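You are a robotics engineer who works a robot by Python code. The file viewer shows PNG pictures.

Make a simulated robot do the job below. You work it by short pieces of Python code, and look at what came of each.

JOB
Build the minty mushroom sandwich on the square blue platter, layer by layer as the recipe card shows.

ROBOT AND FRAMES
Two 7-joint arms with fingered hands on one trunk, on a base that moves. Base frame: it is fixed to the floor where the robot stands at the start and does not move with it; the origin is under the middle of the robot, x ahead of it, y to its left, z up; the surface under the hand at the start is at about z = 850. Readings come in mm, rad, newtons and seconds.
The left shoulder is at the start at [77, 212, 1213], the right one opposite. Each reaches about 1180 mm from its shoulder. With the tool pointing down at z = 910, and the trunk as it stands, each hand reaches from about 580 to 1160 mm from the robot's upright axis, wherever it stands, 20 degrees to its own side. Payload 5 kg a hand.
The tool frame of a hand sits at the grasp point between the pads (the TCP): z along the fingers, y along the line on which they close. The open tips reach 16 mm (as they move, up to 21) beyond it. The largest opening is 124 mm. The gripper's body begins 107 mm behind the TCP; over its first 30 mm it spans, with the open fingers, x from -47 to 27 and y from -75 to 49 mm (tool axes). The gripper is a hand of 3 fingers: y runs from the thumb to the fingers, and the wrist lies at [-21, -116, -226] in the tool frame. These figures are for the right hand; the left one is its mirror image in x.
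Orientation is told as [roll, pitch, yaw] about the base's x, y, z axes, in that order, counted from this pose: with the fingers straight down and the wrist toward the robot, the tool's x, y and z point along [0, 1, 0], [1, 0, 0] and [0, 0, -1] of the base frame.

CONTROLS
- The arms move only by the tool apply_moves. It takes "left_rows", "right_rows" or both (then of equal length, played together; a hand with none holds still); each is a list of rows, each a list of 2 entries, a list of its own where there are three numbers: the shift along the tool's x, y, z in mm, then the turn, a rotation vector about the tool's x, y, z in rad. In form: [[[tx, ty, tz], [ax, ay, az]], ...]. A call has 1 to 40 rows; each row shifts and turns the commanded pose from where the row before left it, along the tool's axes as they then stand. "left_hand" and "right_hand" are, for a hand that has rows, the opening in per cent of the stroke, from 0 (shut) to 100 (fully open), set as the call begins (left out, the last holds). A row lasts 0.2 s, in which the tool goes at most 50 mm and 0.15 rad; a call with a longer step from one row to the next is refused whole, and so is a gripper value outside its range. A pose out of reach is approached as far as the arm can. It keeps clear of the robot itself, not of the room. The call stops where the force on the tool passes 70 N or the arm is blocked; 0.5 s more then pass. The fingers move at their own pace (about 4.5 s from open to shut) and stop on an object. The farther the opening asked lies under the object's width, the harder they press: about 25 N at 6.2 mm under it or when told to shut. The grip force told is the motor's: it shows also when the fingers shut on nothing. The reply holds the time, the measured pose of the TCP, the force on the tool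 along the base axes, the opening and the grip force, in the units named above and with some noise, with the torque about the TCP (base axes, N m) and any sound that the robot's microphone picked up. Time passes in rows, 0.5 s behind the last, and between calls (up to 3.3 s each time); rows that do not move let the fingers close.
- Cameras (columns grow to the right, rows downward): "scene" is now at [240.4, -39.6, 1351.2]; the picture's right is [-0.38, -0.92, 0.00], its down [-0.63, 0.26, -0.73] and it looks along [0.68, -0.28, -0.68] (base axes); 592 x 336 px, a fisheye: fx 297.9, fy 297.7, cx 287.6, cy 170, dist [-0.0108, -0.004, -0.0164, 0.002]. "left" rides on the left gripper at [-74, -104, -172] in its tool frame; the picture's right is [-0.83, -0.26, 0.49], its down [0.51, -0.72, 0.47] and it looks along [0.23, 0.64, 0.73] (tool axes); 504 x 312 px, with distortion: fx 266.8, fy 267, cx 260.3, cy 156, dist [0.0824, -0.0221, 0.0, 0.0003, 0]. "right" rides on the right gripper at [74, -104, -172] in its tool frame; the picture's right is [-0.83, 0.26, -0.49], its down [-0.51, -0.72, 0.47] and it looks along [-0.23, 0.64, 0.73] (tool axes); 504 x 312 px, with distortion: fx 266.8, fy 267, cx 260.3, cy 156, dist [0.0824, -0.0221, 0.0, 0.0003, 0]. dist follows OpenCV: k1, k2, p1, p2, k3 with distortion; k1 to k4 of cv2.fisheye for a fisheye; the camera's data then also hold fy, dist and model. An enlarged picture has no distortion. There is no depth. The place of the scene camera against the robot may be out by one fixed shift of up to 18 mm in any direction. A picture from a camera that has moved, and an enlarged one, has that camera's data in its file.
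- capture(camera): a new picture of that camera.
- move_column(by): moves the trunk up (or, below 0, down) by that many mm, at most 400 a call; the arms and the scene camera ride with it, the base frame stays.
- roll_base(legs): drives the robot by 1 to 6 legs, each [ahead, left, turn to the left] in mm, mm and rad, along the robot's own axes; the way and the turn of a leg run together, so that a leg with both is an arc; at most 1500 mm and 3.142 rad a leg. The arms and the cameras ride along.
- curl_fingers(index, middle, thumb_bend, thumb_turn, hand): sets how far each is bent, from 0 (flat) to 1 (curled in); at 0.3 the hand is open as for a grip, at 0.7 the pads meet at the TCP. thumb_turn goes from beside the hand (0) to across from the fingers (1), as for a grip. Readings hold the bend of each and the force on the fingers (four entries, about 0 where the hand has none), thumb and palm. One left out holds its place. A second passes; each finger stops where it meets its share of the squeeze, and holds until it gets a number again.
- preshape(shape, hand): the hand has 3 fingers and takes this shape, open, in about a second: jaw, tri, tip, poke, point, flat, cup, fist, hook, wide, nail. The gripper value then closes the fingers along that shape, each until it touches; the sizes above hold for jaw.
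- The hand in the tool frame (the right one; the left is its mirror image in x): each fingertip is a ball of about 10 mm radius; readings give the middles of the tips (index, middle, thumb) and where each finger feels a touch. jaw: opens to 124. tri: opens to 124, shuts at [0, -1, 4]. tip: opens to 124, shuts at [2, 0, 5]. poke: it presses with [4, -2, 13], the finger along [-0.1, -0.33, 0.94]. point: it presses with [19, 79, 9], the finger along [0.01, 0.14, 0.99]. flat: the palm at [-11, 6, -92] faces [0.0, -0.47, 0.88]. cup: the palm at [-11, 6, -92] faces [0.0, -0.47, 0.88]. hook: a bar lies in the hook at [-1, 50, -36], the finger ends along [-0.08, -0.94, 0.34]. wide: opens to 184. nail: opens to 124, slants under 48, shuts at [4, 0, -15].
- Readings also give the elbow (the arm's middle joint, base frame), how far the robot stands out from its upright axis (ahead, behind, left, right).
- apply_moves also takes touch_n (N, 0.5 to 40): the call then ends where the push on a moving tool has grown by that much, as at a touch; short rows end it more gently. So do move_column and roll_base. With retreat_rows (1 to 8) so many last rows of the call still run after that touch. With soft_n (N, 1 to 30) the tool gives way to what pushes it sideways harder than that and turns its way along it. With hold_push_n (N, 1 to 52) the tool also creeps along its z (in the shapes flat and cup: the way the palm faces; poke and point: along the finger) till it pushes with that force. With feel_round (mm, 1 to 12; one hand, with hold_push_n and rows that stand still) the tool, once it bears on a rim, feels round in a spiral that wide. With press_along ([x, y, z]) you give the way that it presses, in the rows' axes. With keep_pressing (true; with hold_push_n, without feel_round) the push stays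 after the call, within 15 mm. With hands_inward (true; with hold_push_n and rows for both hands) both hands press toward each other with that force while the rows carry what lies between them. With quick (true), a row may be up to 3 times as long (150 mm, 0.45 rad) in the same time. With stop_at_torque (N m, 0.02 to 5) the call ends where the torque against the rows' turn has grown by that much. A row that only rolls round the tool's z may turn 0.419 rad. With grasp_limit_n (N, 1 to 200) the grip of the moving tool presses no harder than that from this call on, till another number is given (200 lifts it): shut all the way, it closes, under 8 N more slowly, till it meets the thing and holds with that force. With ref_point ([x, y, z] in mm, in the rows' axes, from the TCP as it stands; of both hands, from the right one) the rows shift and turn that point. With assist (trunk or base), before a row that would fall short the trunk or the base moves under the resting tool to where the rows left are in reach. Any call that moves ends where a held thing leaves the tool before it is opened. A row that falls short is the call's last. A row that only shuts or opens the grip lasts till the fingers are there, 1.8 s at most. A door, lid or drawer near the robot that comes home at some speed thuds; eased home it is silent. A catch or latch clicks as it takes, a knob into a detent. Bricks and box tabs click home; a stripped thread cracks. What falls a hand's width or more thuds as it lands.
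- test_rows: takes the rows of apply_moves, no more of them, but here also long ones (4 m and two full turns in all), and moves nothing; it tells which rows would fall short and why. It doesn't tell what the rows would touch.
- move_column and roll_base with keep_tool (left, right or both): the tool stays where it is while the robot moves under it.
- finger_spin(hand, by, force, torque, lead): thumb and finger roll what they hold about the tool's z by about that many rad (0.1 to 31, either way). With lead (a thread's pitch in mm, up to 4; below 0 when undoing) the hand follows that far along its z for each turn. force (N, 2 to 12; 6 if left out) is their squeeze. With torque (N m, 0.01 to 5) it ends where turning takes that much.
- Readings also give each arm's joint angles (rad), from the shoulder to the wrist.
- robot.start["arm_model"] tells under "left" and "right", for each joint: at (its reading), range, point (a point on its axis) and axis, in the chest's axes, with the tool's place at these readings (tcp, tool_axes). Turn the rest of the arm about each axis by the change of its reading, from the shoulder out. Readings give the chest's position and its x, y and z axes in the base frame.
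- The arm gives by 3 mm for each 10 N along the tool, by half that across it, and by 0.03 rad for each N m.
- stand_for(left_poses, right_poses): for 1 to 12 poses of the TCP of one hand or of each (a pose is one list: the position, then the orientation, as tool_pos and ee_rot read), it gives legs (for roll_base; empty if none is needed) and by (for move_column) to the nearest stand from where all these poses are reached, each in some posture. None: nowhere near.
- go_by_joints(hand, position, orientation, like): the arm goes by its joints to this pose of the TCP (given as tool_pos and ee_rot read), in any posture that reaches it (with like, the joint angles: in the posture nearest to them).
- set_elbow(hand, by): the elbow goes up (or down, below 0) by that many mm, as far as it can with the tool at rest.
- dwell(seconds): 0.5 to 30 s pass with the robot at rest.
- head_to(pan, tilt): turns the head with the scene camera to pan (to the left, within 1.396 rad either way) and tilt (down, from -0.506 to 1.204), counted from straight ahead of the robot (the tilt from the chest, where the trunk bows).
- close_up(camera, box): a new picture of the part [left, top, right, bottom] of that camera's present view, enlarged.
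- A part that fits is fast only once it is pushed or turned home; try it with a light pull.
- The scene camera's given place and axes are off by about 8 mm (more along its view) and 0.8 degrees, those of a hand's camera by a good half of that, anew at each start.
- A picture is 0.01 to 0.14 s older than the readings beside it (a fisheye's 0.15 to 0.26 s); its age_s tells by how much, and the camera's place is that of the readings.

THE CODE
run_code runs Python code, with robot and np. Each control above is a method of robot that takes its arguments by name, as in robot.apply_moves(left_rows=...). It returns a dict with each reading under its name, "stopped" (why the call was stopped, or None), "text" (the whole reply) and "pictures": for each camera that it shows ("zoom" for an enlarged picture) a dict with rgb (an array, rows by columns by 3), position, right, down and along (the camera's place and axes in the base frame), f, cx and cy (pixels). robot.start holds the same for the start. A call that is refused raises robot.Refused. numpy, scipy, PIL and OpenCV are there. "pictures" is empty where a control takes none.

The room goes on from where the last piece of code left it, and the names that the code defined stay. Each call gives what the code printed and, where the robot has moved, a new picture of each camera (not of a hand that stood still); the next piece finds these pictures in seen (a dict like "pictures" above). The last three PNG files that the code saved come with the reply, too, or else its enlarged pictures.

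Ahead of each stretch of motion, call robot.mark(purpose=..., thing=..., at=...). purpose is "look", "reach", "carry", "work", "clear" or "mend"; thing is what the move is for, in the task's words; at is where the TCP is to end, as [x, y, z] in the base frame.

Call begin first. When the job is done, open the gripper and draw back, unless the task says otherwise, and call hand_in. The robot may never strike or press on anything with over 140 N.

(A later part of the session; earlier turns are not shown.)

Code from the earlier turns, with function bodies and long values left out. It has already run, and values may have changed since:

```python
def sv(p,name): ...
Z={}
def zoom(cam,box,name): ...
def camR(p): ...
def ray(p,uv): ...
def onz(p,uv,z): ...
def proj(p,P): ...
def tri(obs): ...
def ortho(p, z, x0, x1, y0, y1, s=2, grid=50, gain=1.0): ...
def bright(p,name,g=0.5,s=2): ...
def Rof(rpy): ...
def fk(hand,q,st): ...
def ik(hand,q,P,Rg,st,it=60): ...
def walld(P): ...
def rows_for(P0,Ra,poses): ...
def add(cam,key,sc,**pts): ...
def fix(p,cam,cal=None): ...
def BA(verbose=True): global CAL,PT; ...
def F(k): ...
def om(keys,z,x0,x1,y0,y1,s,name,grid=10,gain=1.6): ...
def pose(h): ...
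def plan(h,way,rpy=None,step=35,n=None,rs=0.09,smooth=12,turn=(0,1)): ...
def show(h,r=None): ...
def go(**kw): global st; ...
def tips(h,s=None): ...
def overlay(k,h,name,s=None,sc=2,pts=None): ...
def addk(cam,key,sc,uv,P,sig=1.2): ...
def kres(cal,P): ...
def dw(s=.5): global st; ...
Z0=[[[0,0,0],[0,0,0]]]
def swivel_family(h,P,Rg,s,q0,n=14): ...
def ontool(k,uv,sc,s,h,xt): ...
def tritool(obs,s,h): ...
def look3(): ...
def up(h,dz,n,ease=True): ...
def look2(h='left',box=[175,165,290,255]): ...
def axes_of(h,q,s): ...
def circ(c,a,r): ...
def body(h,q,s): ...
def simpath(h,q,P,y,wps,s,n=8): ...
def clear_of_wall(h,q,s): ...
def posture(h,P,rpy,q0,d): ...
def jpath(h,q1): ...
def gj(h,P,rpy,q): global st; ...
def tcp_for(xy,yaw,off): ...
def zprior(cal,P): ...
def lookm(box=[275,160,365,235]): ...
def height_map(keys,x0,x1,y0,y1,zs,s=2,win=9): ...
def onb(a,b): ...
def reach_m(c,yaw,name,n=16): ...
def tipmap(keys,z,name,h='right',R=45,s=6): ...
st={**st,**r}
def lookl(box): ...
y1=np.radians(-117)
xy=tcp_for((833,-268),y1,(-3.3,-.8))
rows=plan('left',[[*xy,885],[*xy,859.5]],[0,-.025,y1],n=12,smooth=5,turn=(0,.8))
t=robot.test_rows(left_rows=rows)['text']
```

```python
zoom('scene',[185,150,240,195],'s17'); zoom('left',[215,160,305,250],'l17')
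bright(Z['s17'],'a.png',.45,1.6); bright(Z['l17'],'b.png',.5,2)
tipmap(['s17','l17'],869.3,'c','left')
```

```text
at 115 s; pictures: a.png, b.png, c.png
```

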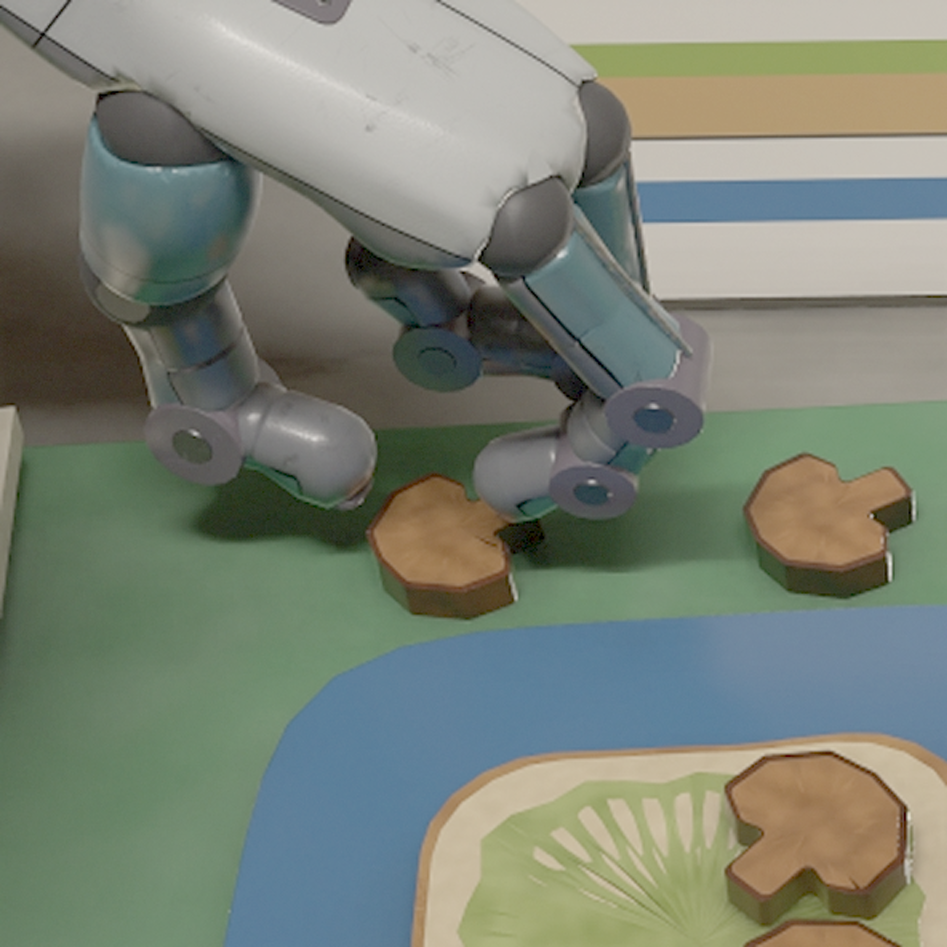

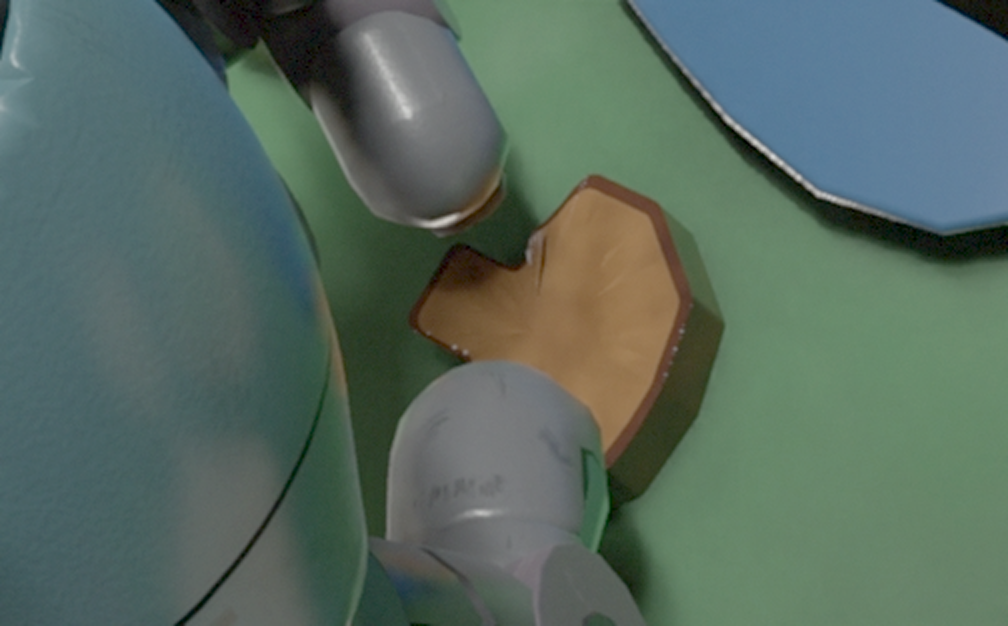

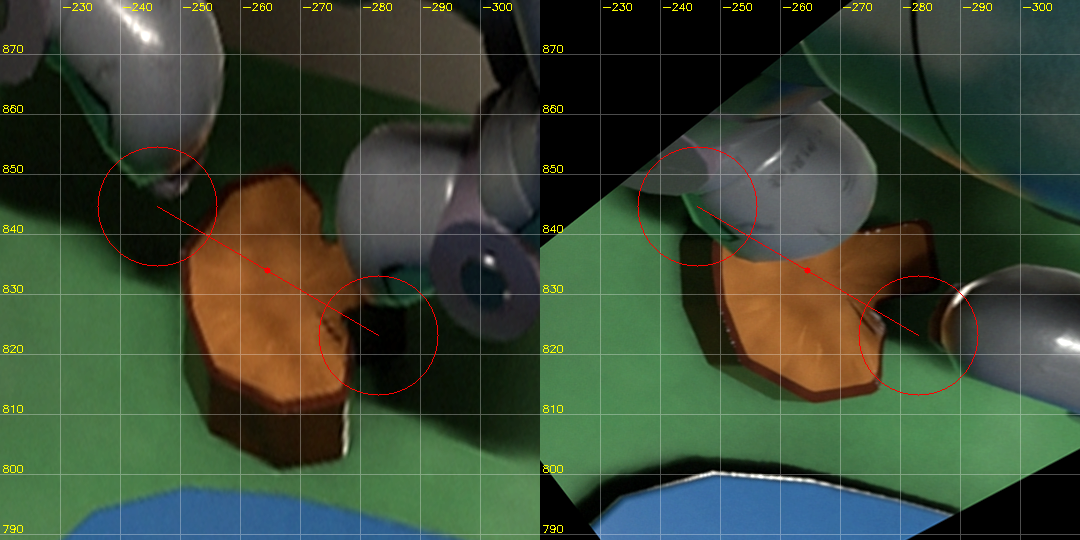

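```python
y1=np.radians(-114); xy=tcp_for((831.5,-267),y1,(-3.8,-2))
robot.mark(purpose='mend',thing='mushroom slice 3 of 4 (grip anew, on the nails)',at=[*map(float,xy),858])
go(left_rows=plan('left',[[*xy,868],[*xy,858.2]],[0,-.028,y1],n=5,smooth=3),left_hand=36); print(xy,st['left_tool_pos'],st['left_force'],st['left_finger forces'],st['left_gripper_width'])
lookl([170,140,260,210]); tipmap(['s14','l14'],869.3,'c','left')
```

```text
[ 834.158 -270.373] [834.6, -270.1, 858.1] [0.0, -0.6, -1.0] [0.1, 0.0, 0.0, 0.0, 0.0, 0.0] 43.4
at 116 s; pictures: scene, left, a.png, b.png, c.png
```

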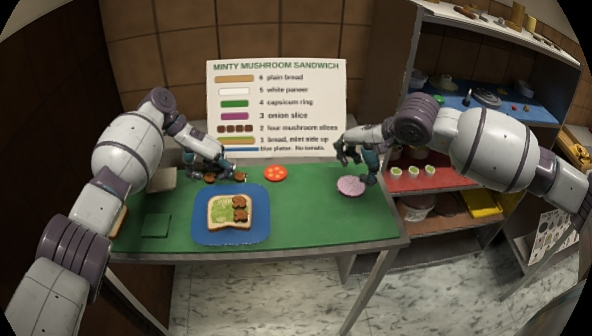

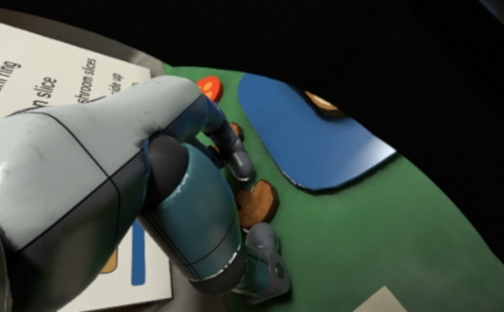

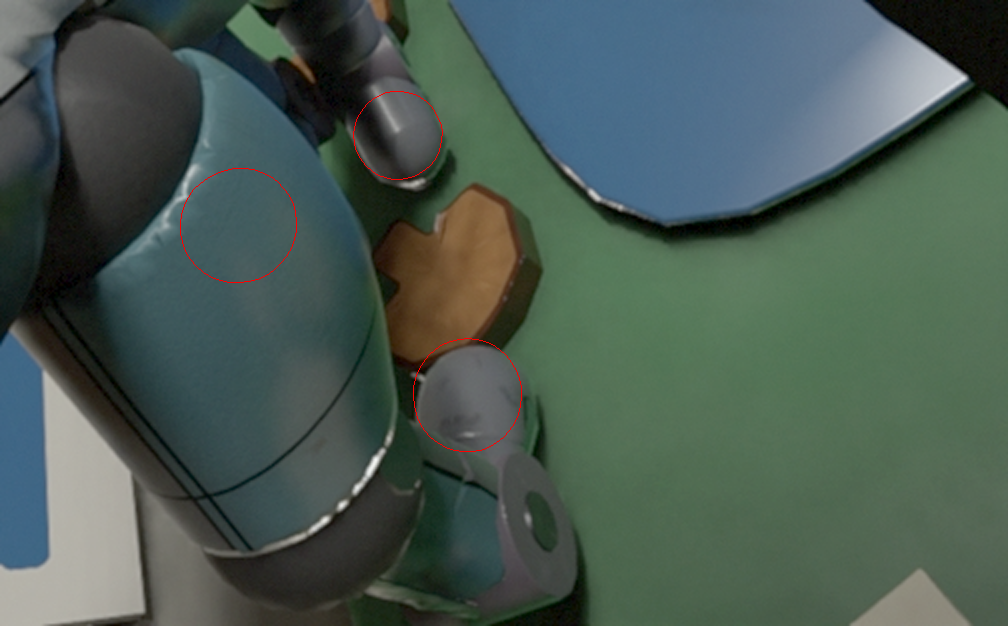

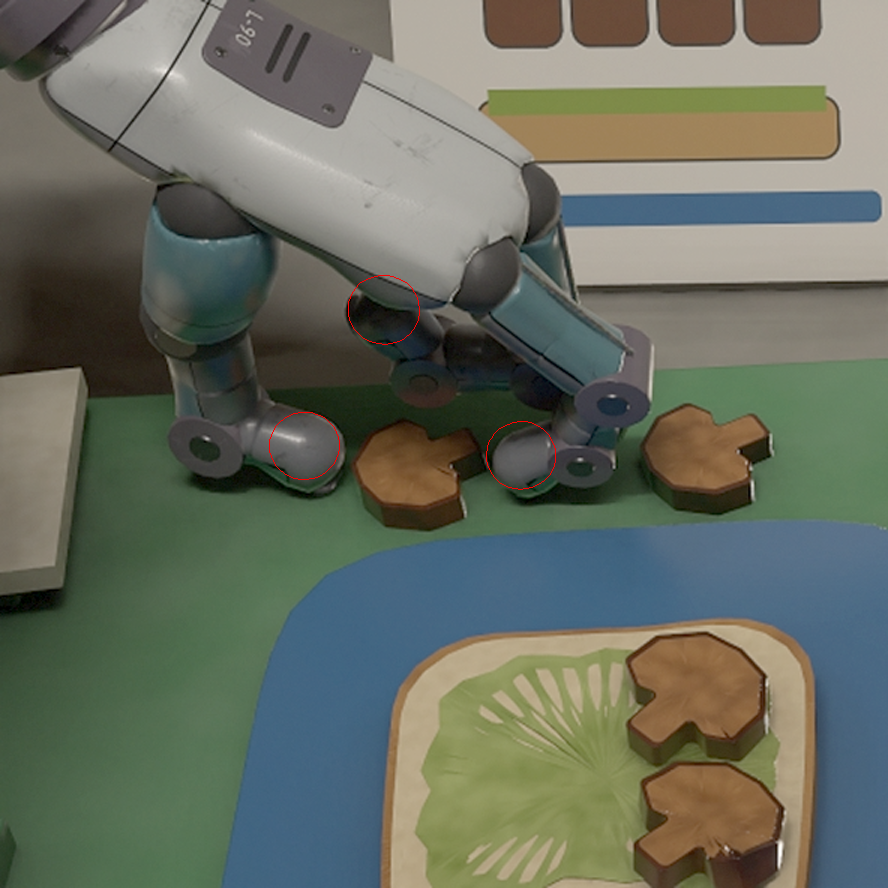

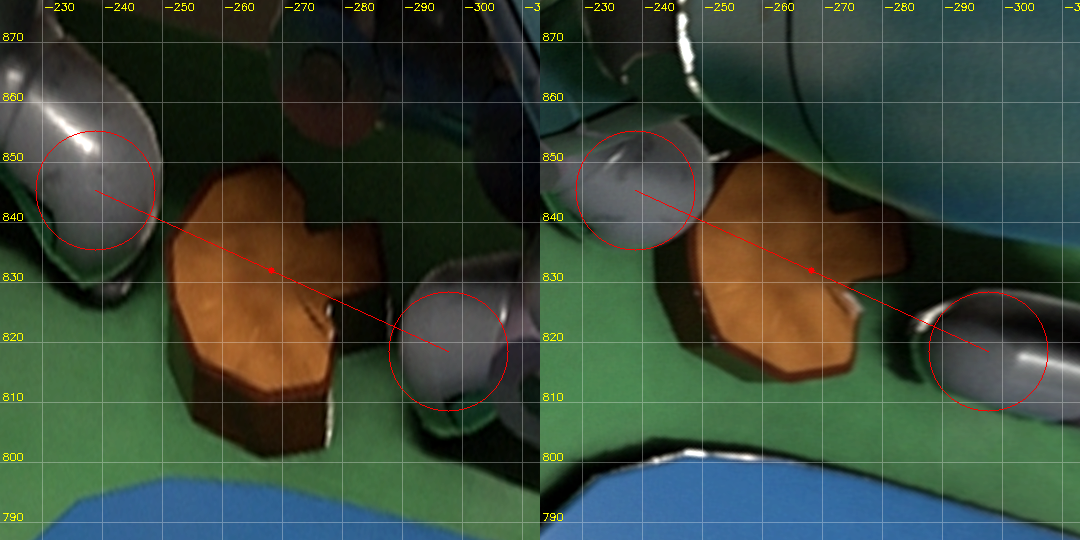

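```python
go(left_rows=[[[-1.5,-.5,.4],[0,0,0]]]+Z0*7,left_hand=13,grasp_limit_n=4); show('left')
zoom('scene',[185,150,240,195],'s17'); zoom('left',[205,150,305,250],'l17')
bright(Z['s17'],'a.png',.45,1.6); bright(Z['l17'],'b.png',.5,2)
```

```text
t 118.5 stopped None
  tool_pos [833.5, -268.6, 858.9]
  ee_rot [0.002, -0.027, -1.986]
  force [0.5, -0.9, 2.1]
  gripper_width 20.6
  grasp_force 4.5
  finger forces [0.1, 0.0, 0.1, 0.0, 0.0, 0.0]
  fingertips [[-4.9, 18.1, -13.7], [12.1, -3.1, -67.2], [-1.7, -24.9, -15.8]]
  joint angles [1.463, 0.01, -0.709, 0.71, 1.286, -1.614, -1.52]
  elbow [491.8, -2.2, 1079.6]
  >> left_mean force: [0.01, -0.15, 1.03]
  >> right_mean force: [0.16, 0.03, 0.02]
  >> left joints allow a turn about the tool's z of: [0.349, -3.491]
at 118 s; pictures: scene, left, l17.png, a.png, b.png
```

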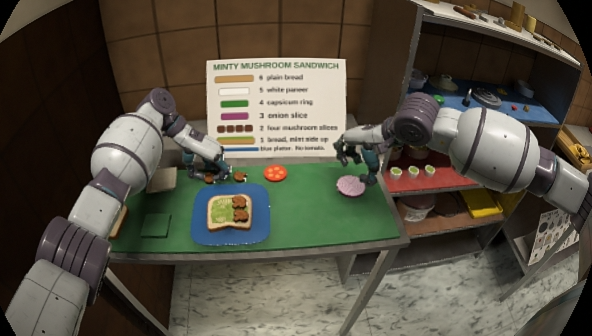

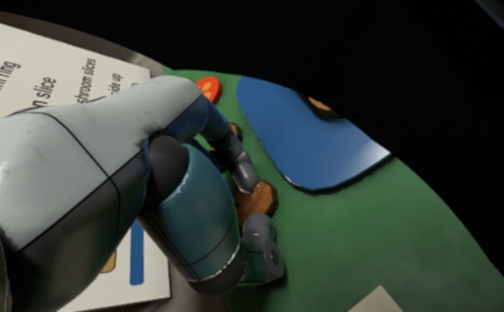

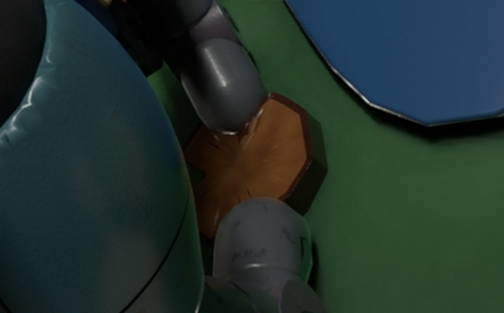

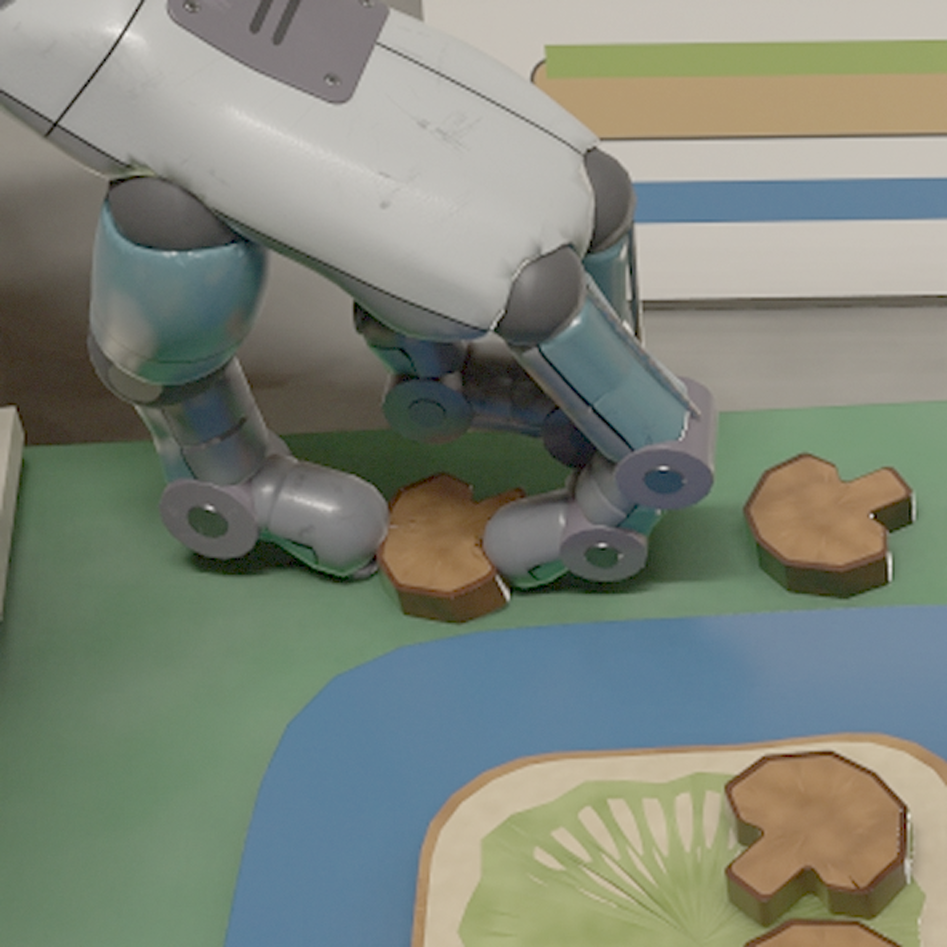

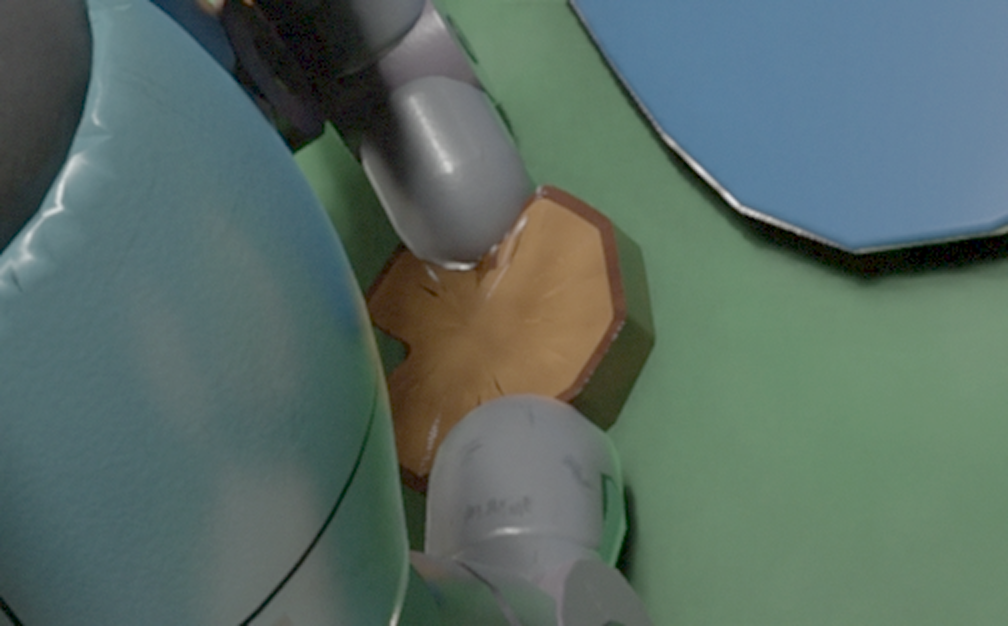

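```python
robot.mark(purpose='carry',thing='mushroom slice 3 of 4',at=[*map(float,onb(-22,23)),888])
go(left_rows=up('left',20,6)); show('left')
zoom('scene',[185,150,240,195],'s17'); zoom('left',[205,150,305,250],'l17')
bright(Z['s17'],'a.png',.45,1.6); bright(Z['l17'],'b.png',.5,2)
```

```text
t 120.2 stopped None
  tool_pos [833.4, -269.5, 876.8]
  ee_rot [0.002, -0.027, -1.986]
  force [-0.7, 0.1, -0.4]
  gripper_width 13.9
  grasp_force 1.4
  finger forces [0.0, 0.0, 0.1, 0.1, 0.1, 0.0]
  fingertips [[-5.8, 15.3, -14.1], [11.5, -5.3, -64.9], [-3.0, -23.0, -15.8]]
  joint angles [1.471, 0.016, -0.702, 0.742, 1.29, -1.635, -1.491]
  elbow [493.6, 2.6, 1086.6]
  >> left joints allow a turn about the tool's z of: [0.349, -3.491]
at 120 s; pictures: scene, left, l17.png, a.png, b.png
```

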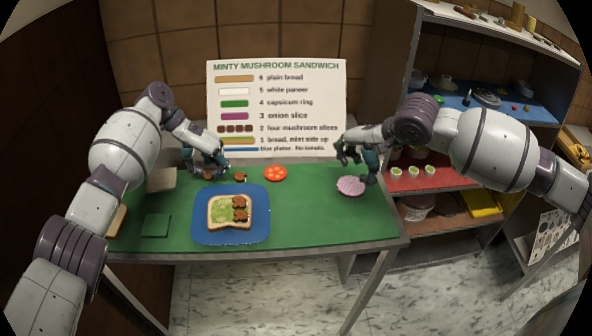

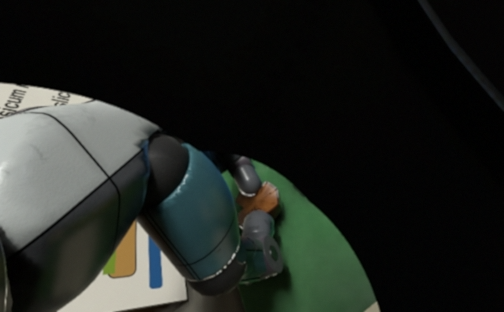

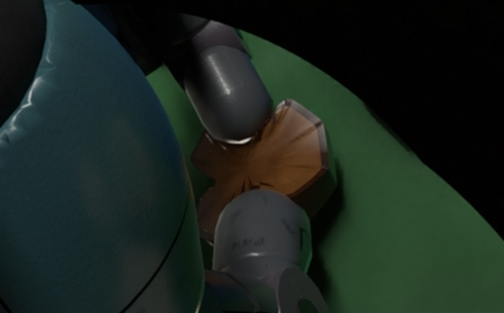

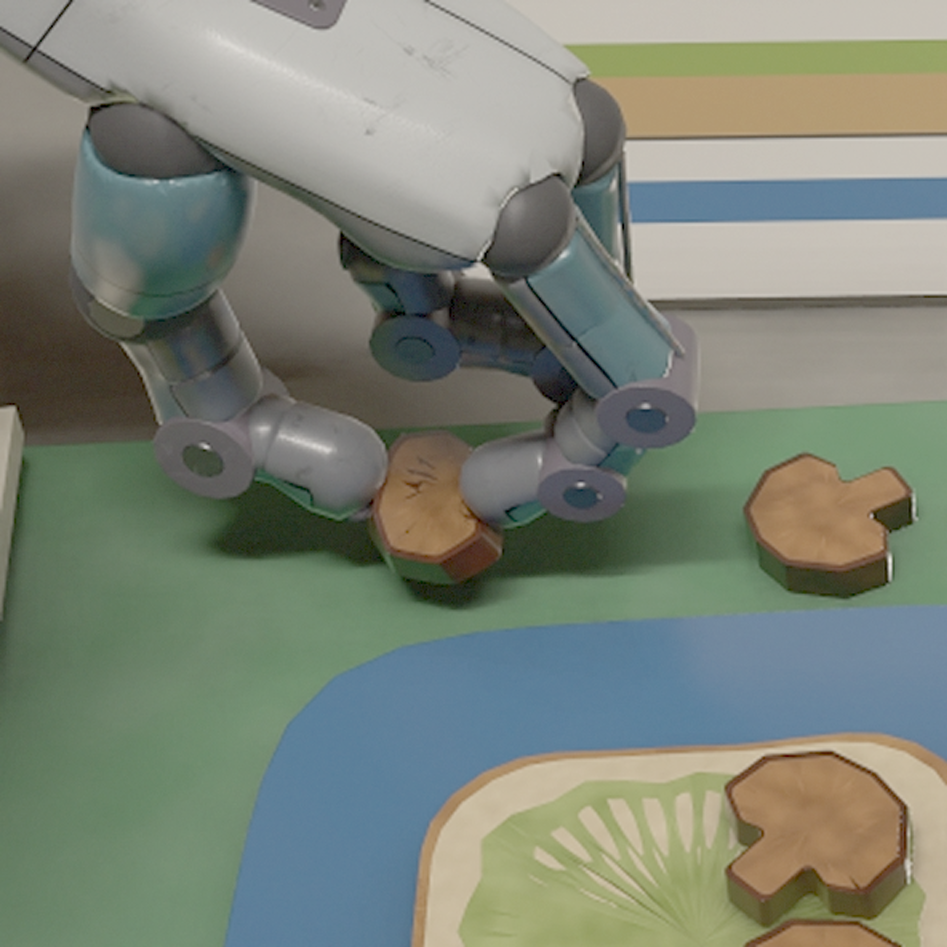

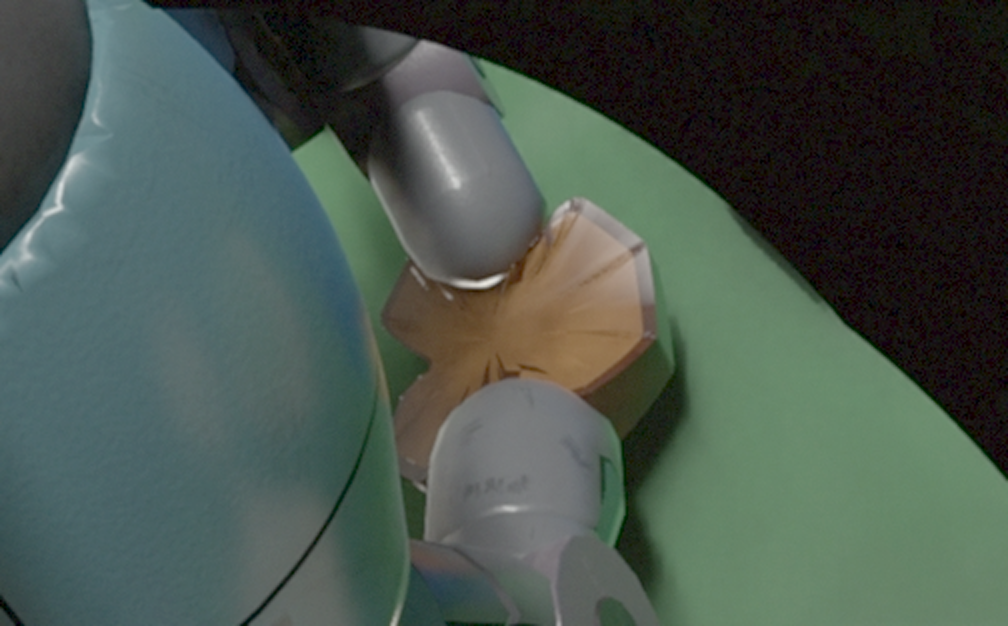

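```python
yaw=np.radians(-82); xy=tcp_for(onb(21,22),yaw,(-4,-3.5)); P=pose('left')[0]
rows=plan('left',[[P[0]-25,P[1],907],[*xy,909],[*xy,891]],[0,-.025,yaw],n=15,smooth=9,turn=(0,.6))
t=robot.test_rows(left_rows=rows)['text']; print(t); assert t.startswith('every row')
robot.mark(purpose='carry',thing='mushroom slice 3 of 4',at=[*map(float,xy),889])
go(left_rows=rows); print(xy); show('left'); print(walld(st['left_elbow'])); lookl([175,165,275,250])
```

```text
every row is in reach
left fingertips at the last pose, as now bent (base frame): [[712.0, -293.0, 907.0], [726.0, -270.0, 956.0], [709.0, -255.0, 908.0]]
[ 714.432 -278.596]
t 122.2 stopped stopped in row 8 (left hand): the held thing left the tool; the commanded pose is now the measured one
  tool_pos [769.0, -273.5, 910.4]
  ee_rot [0.003, -0.025, -1.461]
  force [-0.2, -0.1, 0.0]
  gripper_width 15.9
  grasp_force 0.1
  finger forces [0.0, 0.0, 0.0, 0.1, 0.0, 0.1]
  fingertips [[-6.3, 18.7, -14.7], [12.3, -4.9, -57.1], [-2.9, -19.2, -16.3]]
  joint angles [1.222, 0.18, -0.648, 1.395, 1.101, -1.485, -0.745]
  elbow [424.1, 81.4, 986.7]
  >> left joints allow a turn about the tool's z of: [2.269, -2.618]
  >> stopped in row 8 (left hand): the held thing left the tool; the commanded pose is now the measured one
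148.47650605858863
at 122 s; pictures: scene, left, s14.png, a.png, b.png
```

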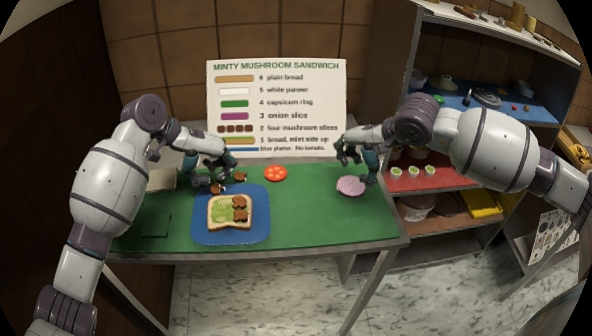

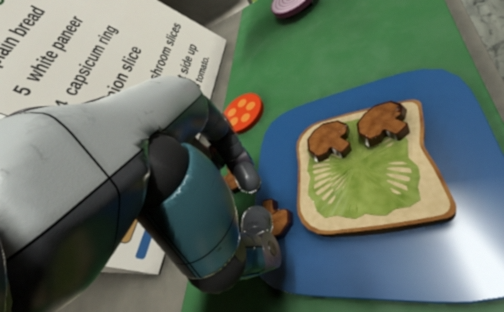

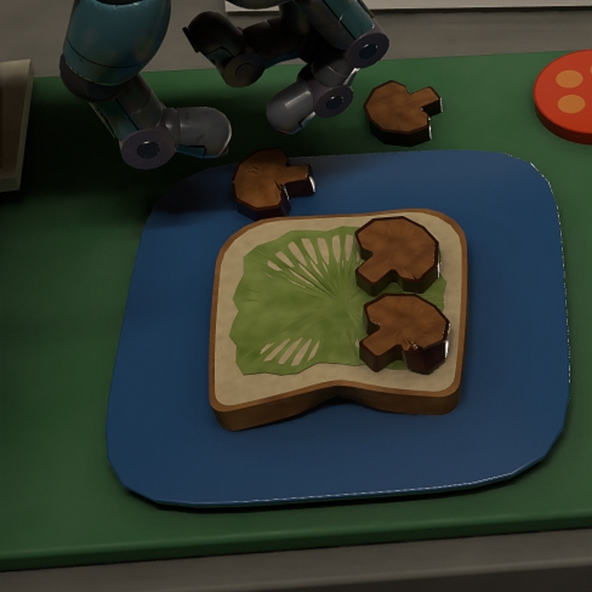

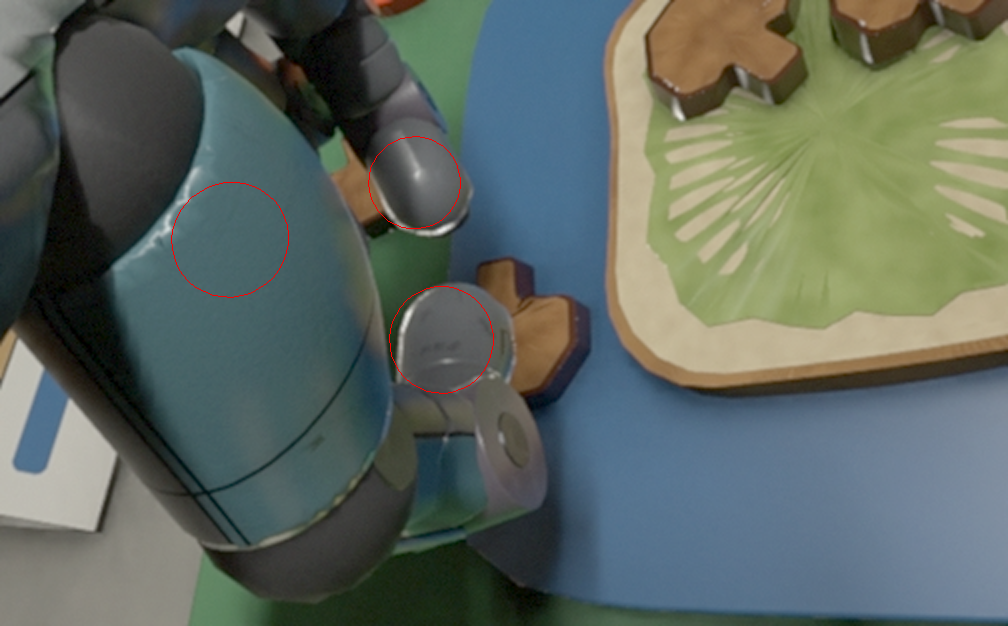

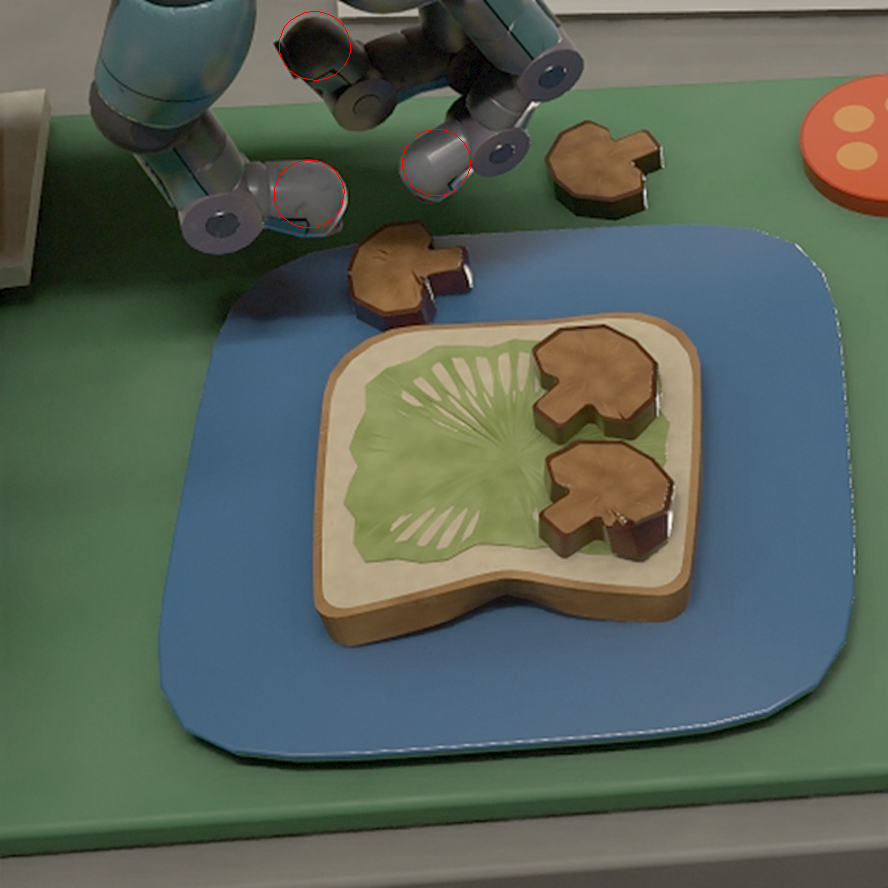

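```python
zoom('scene',[190,165,245,210],'s17'); zoom('left',[225,170,335,270],'l17')
bright(Z['s17'],'a.png',.45,2); bright(Z['l17'],'b.png',.5,2)
om(['s17','l17'],877,725,810,-320,-235,7,'c')
```

```text
at 122 s; pictures: a.png, b.png, c.png
```

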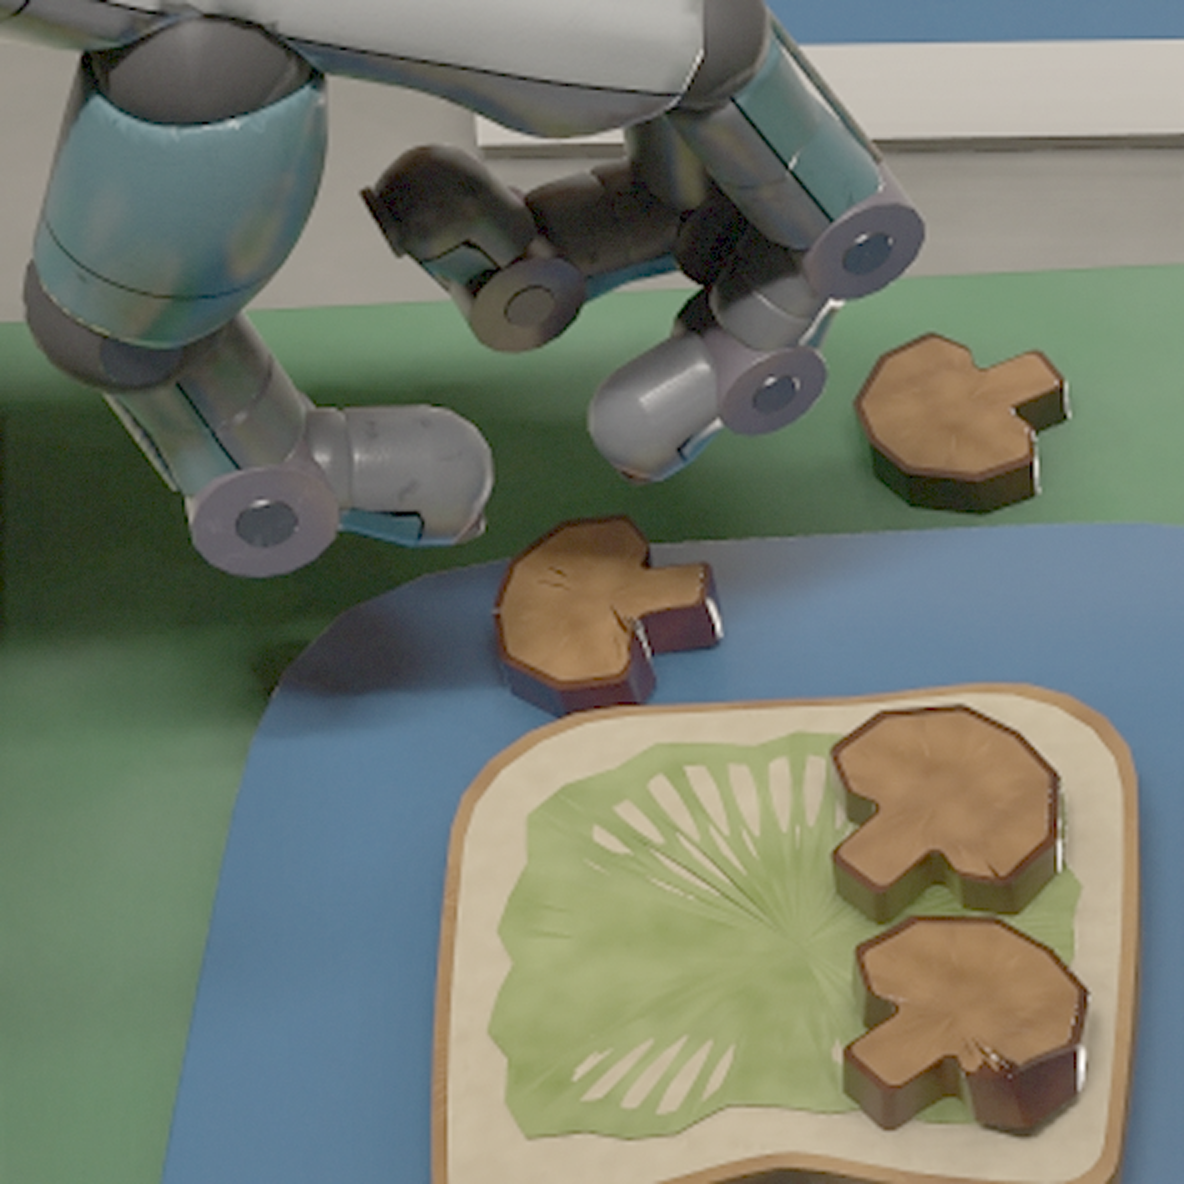

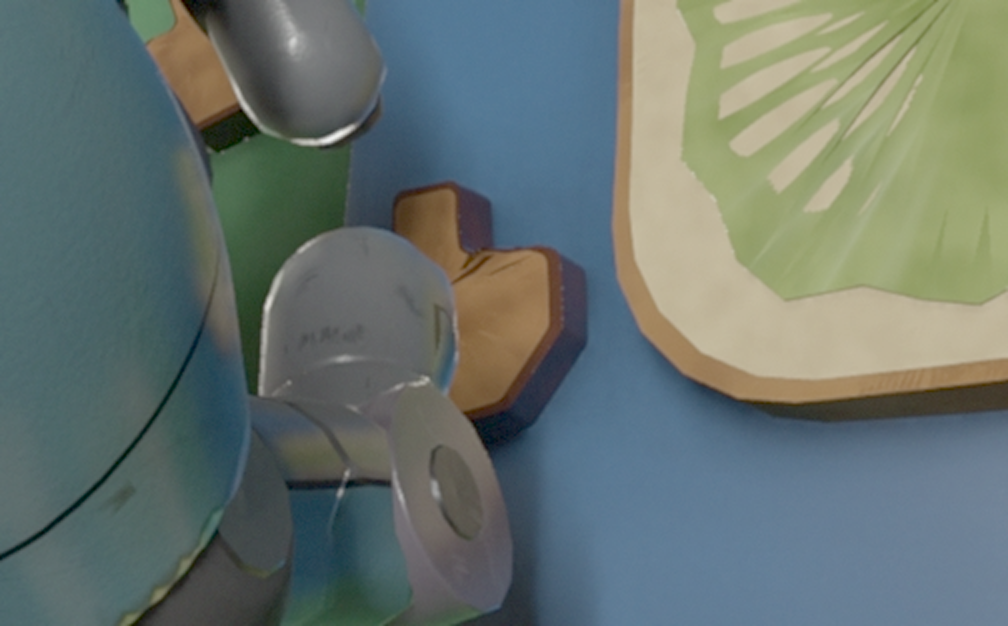

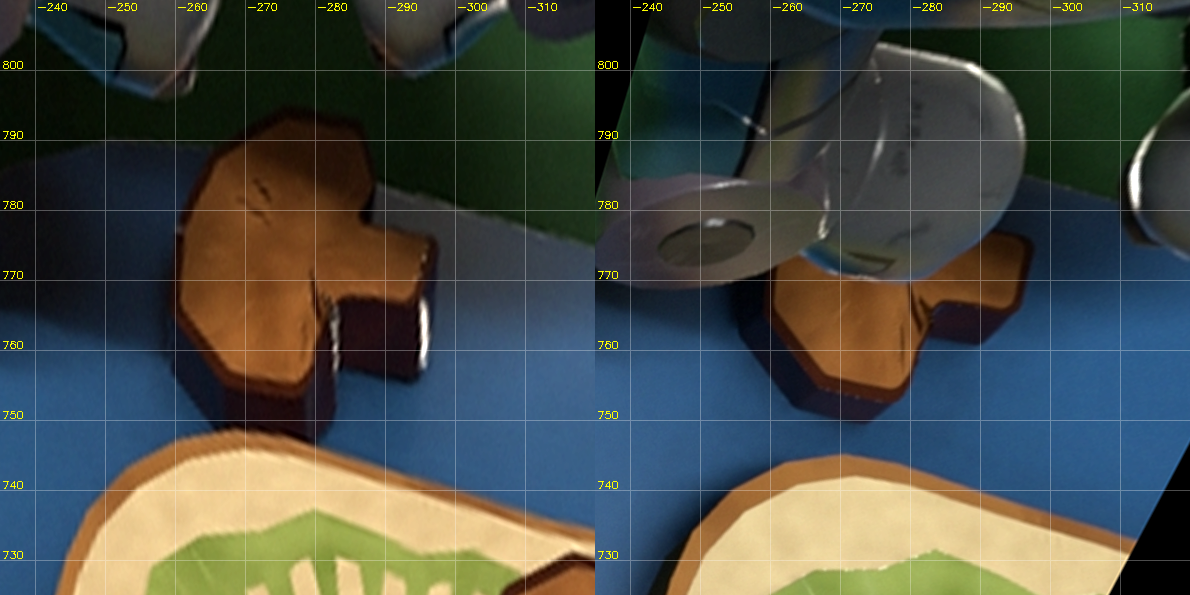

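```python
y1=np.radians(-53); xy=tcp_for((773,-275.2),y1,(-3.5,-1))+1.1*np.array([np.cos(y1),np.sin(y1)])
robot.mark(purpose='mend',thing='mushroom slice 3 of 4 (pick up from the platter)',at=[*map(float,xy),865])
rows=plan('left',[[*xy,888],[*xy,868]],[0,-.075,y1],n=8,smooth=4,turn=(0,.8))
go(left_rows=rows,left_hand=37); print(xy); show('left'); print(walld(st['left_elbow']))
zoom('scene',[185,160,250,215],'s17'); zoom('left',[205,150,325,270],'l17')
bright(Z['s17'],'a.png',.45,1.6); bright(Z['l17'],'b.png',.5,2); tipmap(['s17','l17'],877.7,'c','left')
```

```text
[ 777.059 -274.771]
t 124.3 stopped None
  tool_pos [775.9, -274.2, 867.5]
  ee_rot [0.001, -0.071, -0.929]
  force [0.2, 0.4, 0.8]
  gripper_width 45.6
  grasp_force 0.1
  finger forces [0.1, 0.1, 0.1, 0.0, 0.0, 0.0]
  fingertips [[-2.7, 33.0, -15.0], [12.3, -4.9, -57.1], [-2.4, -34.4, -16.2]]
  joint angles [1.096, 0.225, -0.681, 1.548, 0.77, -1.255, -0.211]
  elbow [383.0, 105.2, 945.5]
  >> left joints allow a turn about the tool's z of: [2.793, -2.269]
136.9315734034324
at 124 s; pictures: scene, left, a.png, b.png, c.png
```

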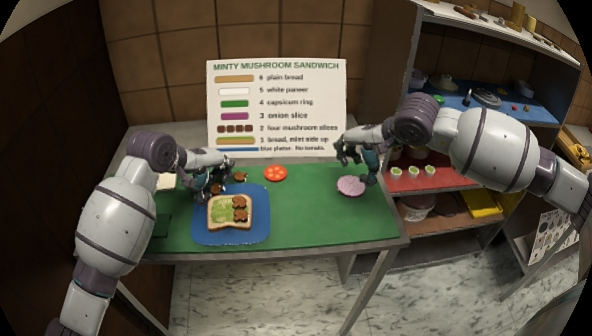

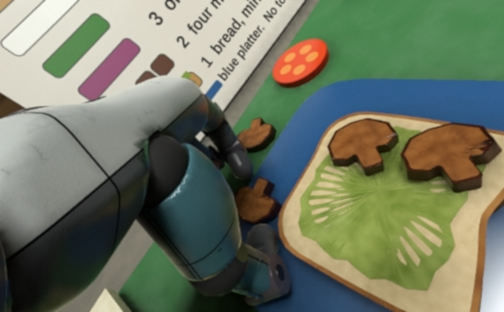

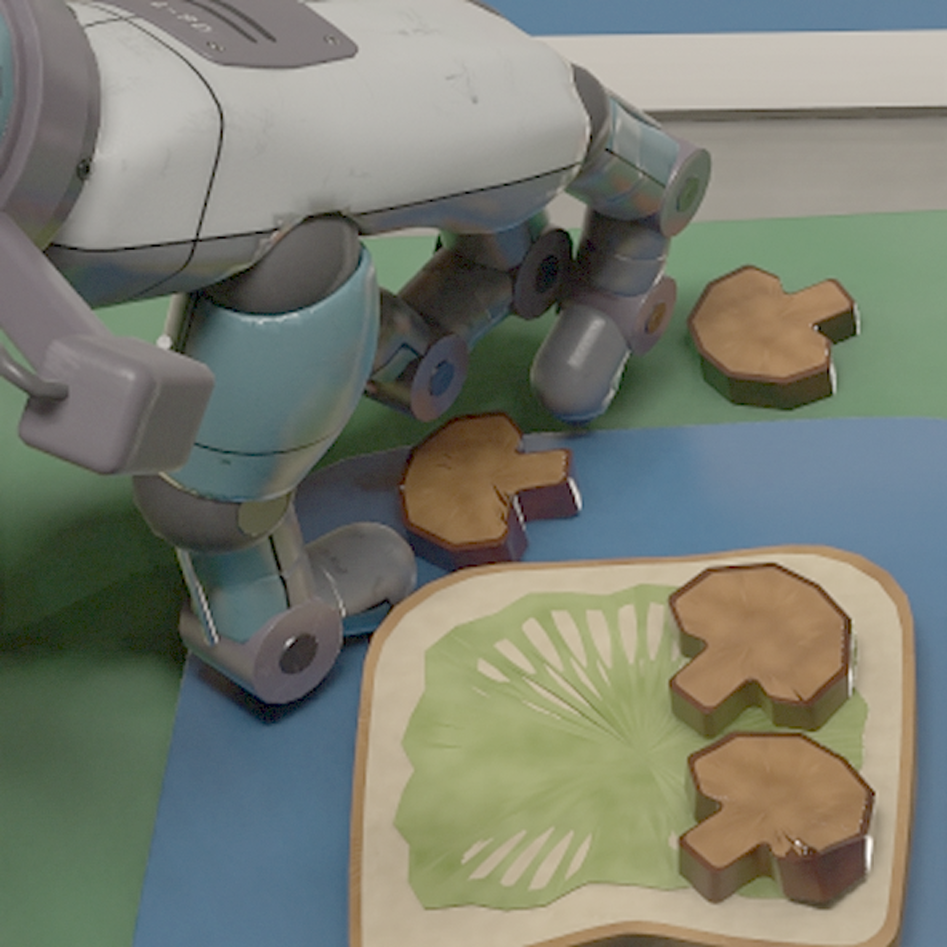

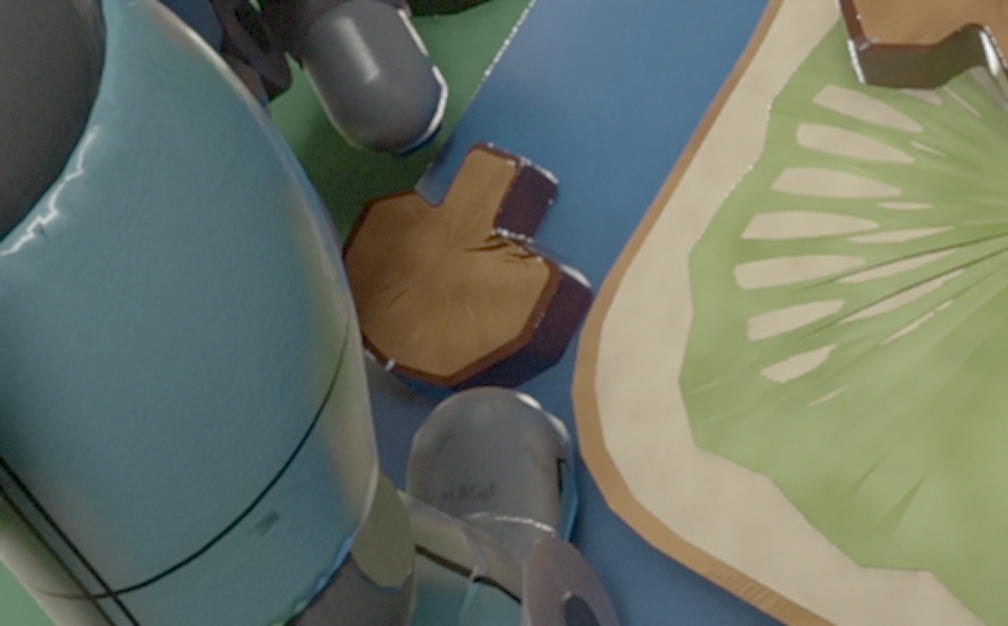

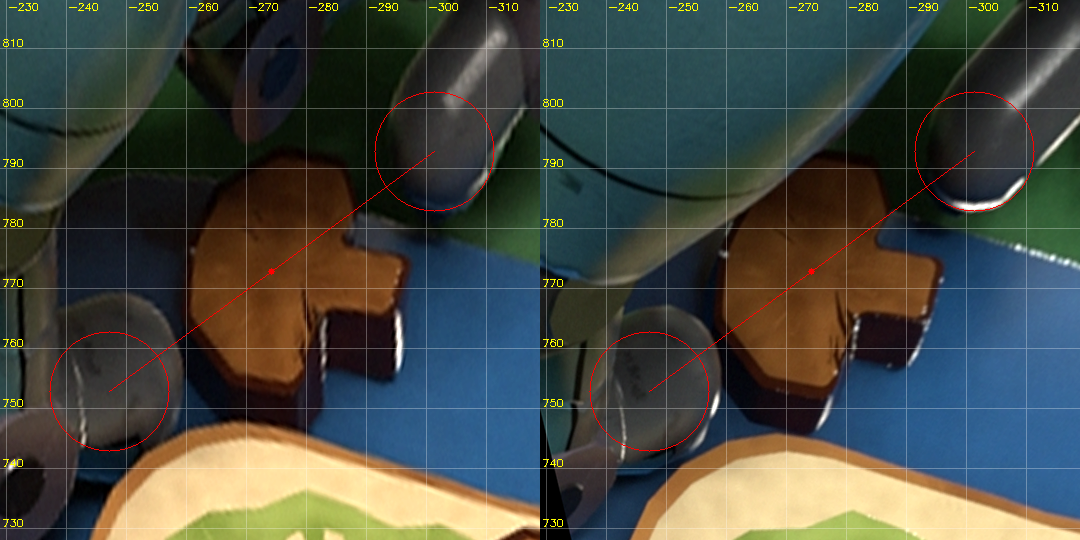

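```python
go(left_rows=[[[0,0,1.],[0,0,0]]]*2+Z0,hold_push_n=2); print(st['left_tool_pos'],st['left_force'],st['left_finger forces'],st.get('left_touch'))
go(left_rows=Z0*3,left_hand=0,grasp_limit_n=3.5,hold_push_n=2); show('left')
zoom('scene',[185,160,250,215],'s17'); zoom('left',[205,150,325,270],'l17')
bright(Z['s17'],'a.png',.45,1.6); bright(Z['l17'],'b.png',.5,2)
```

```text
[775.9, -275.1, 867.4] [0.0, 1.1, 3.7] [0.0, 0.0, 0.0, 0.1, 3.2, 0.0] [None, None, [-3.4, -33.8, -6.5]]
t 127.2 stopped None
  tool_pos [775.7, -275.2, 867.9]
  ee_rot [0.0, -0.072, -0.931]
  force [-1.2, -0.4, 2.3]
  gripper_width 21.0
  grasp_force 3.6
  finger forces [0.1, 0.0, 0.0, 0.1, 0.1, 0.0]
  fingertips [[-5.0, 19.0, -13.2], [12.0, -5.0, -65.1], [-3.4, -22.2, -16.5]]
  joint angles [1.094, 0.227, -0.681, 1.55, 0.77, -1.253, -0.213]
  elbow [383.0, 105.2, 945.5]
  >> left_mean force: [-0.16, 0.31, 2.85]
  >> right_mean force: [-0.1, 0.28, -0.15]
  >> left joints allow a turn about the tool's z of: [2.793, -2.269]
at 127 s; pictures: scene, left, l17.png, a.png, b.png
```

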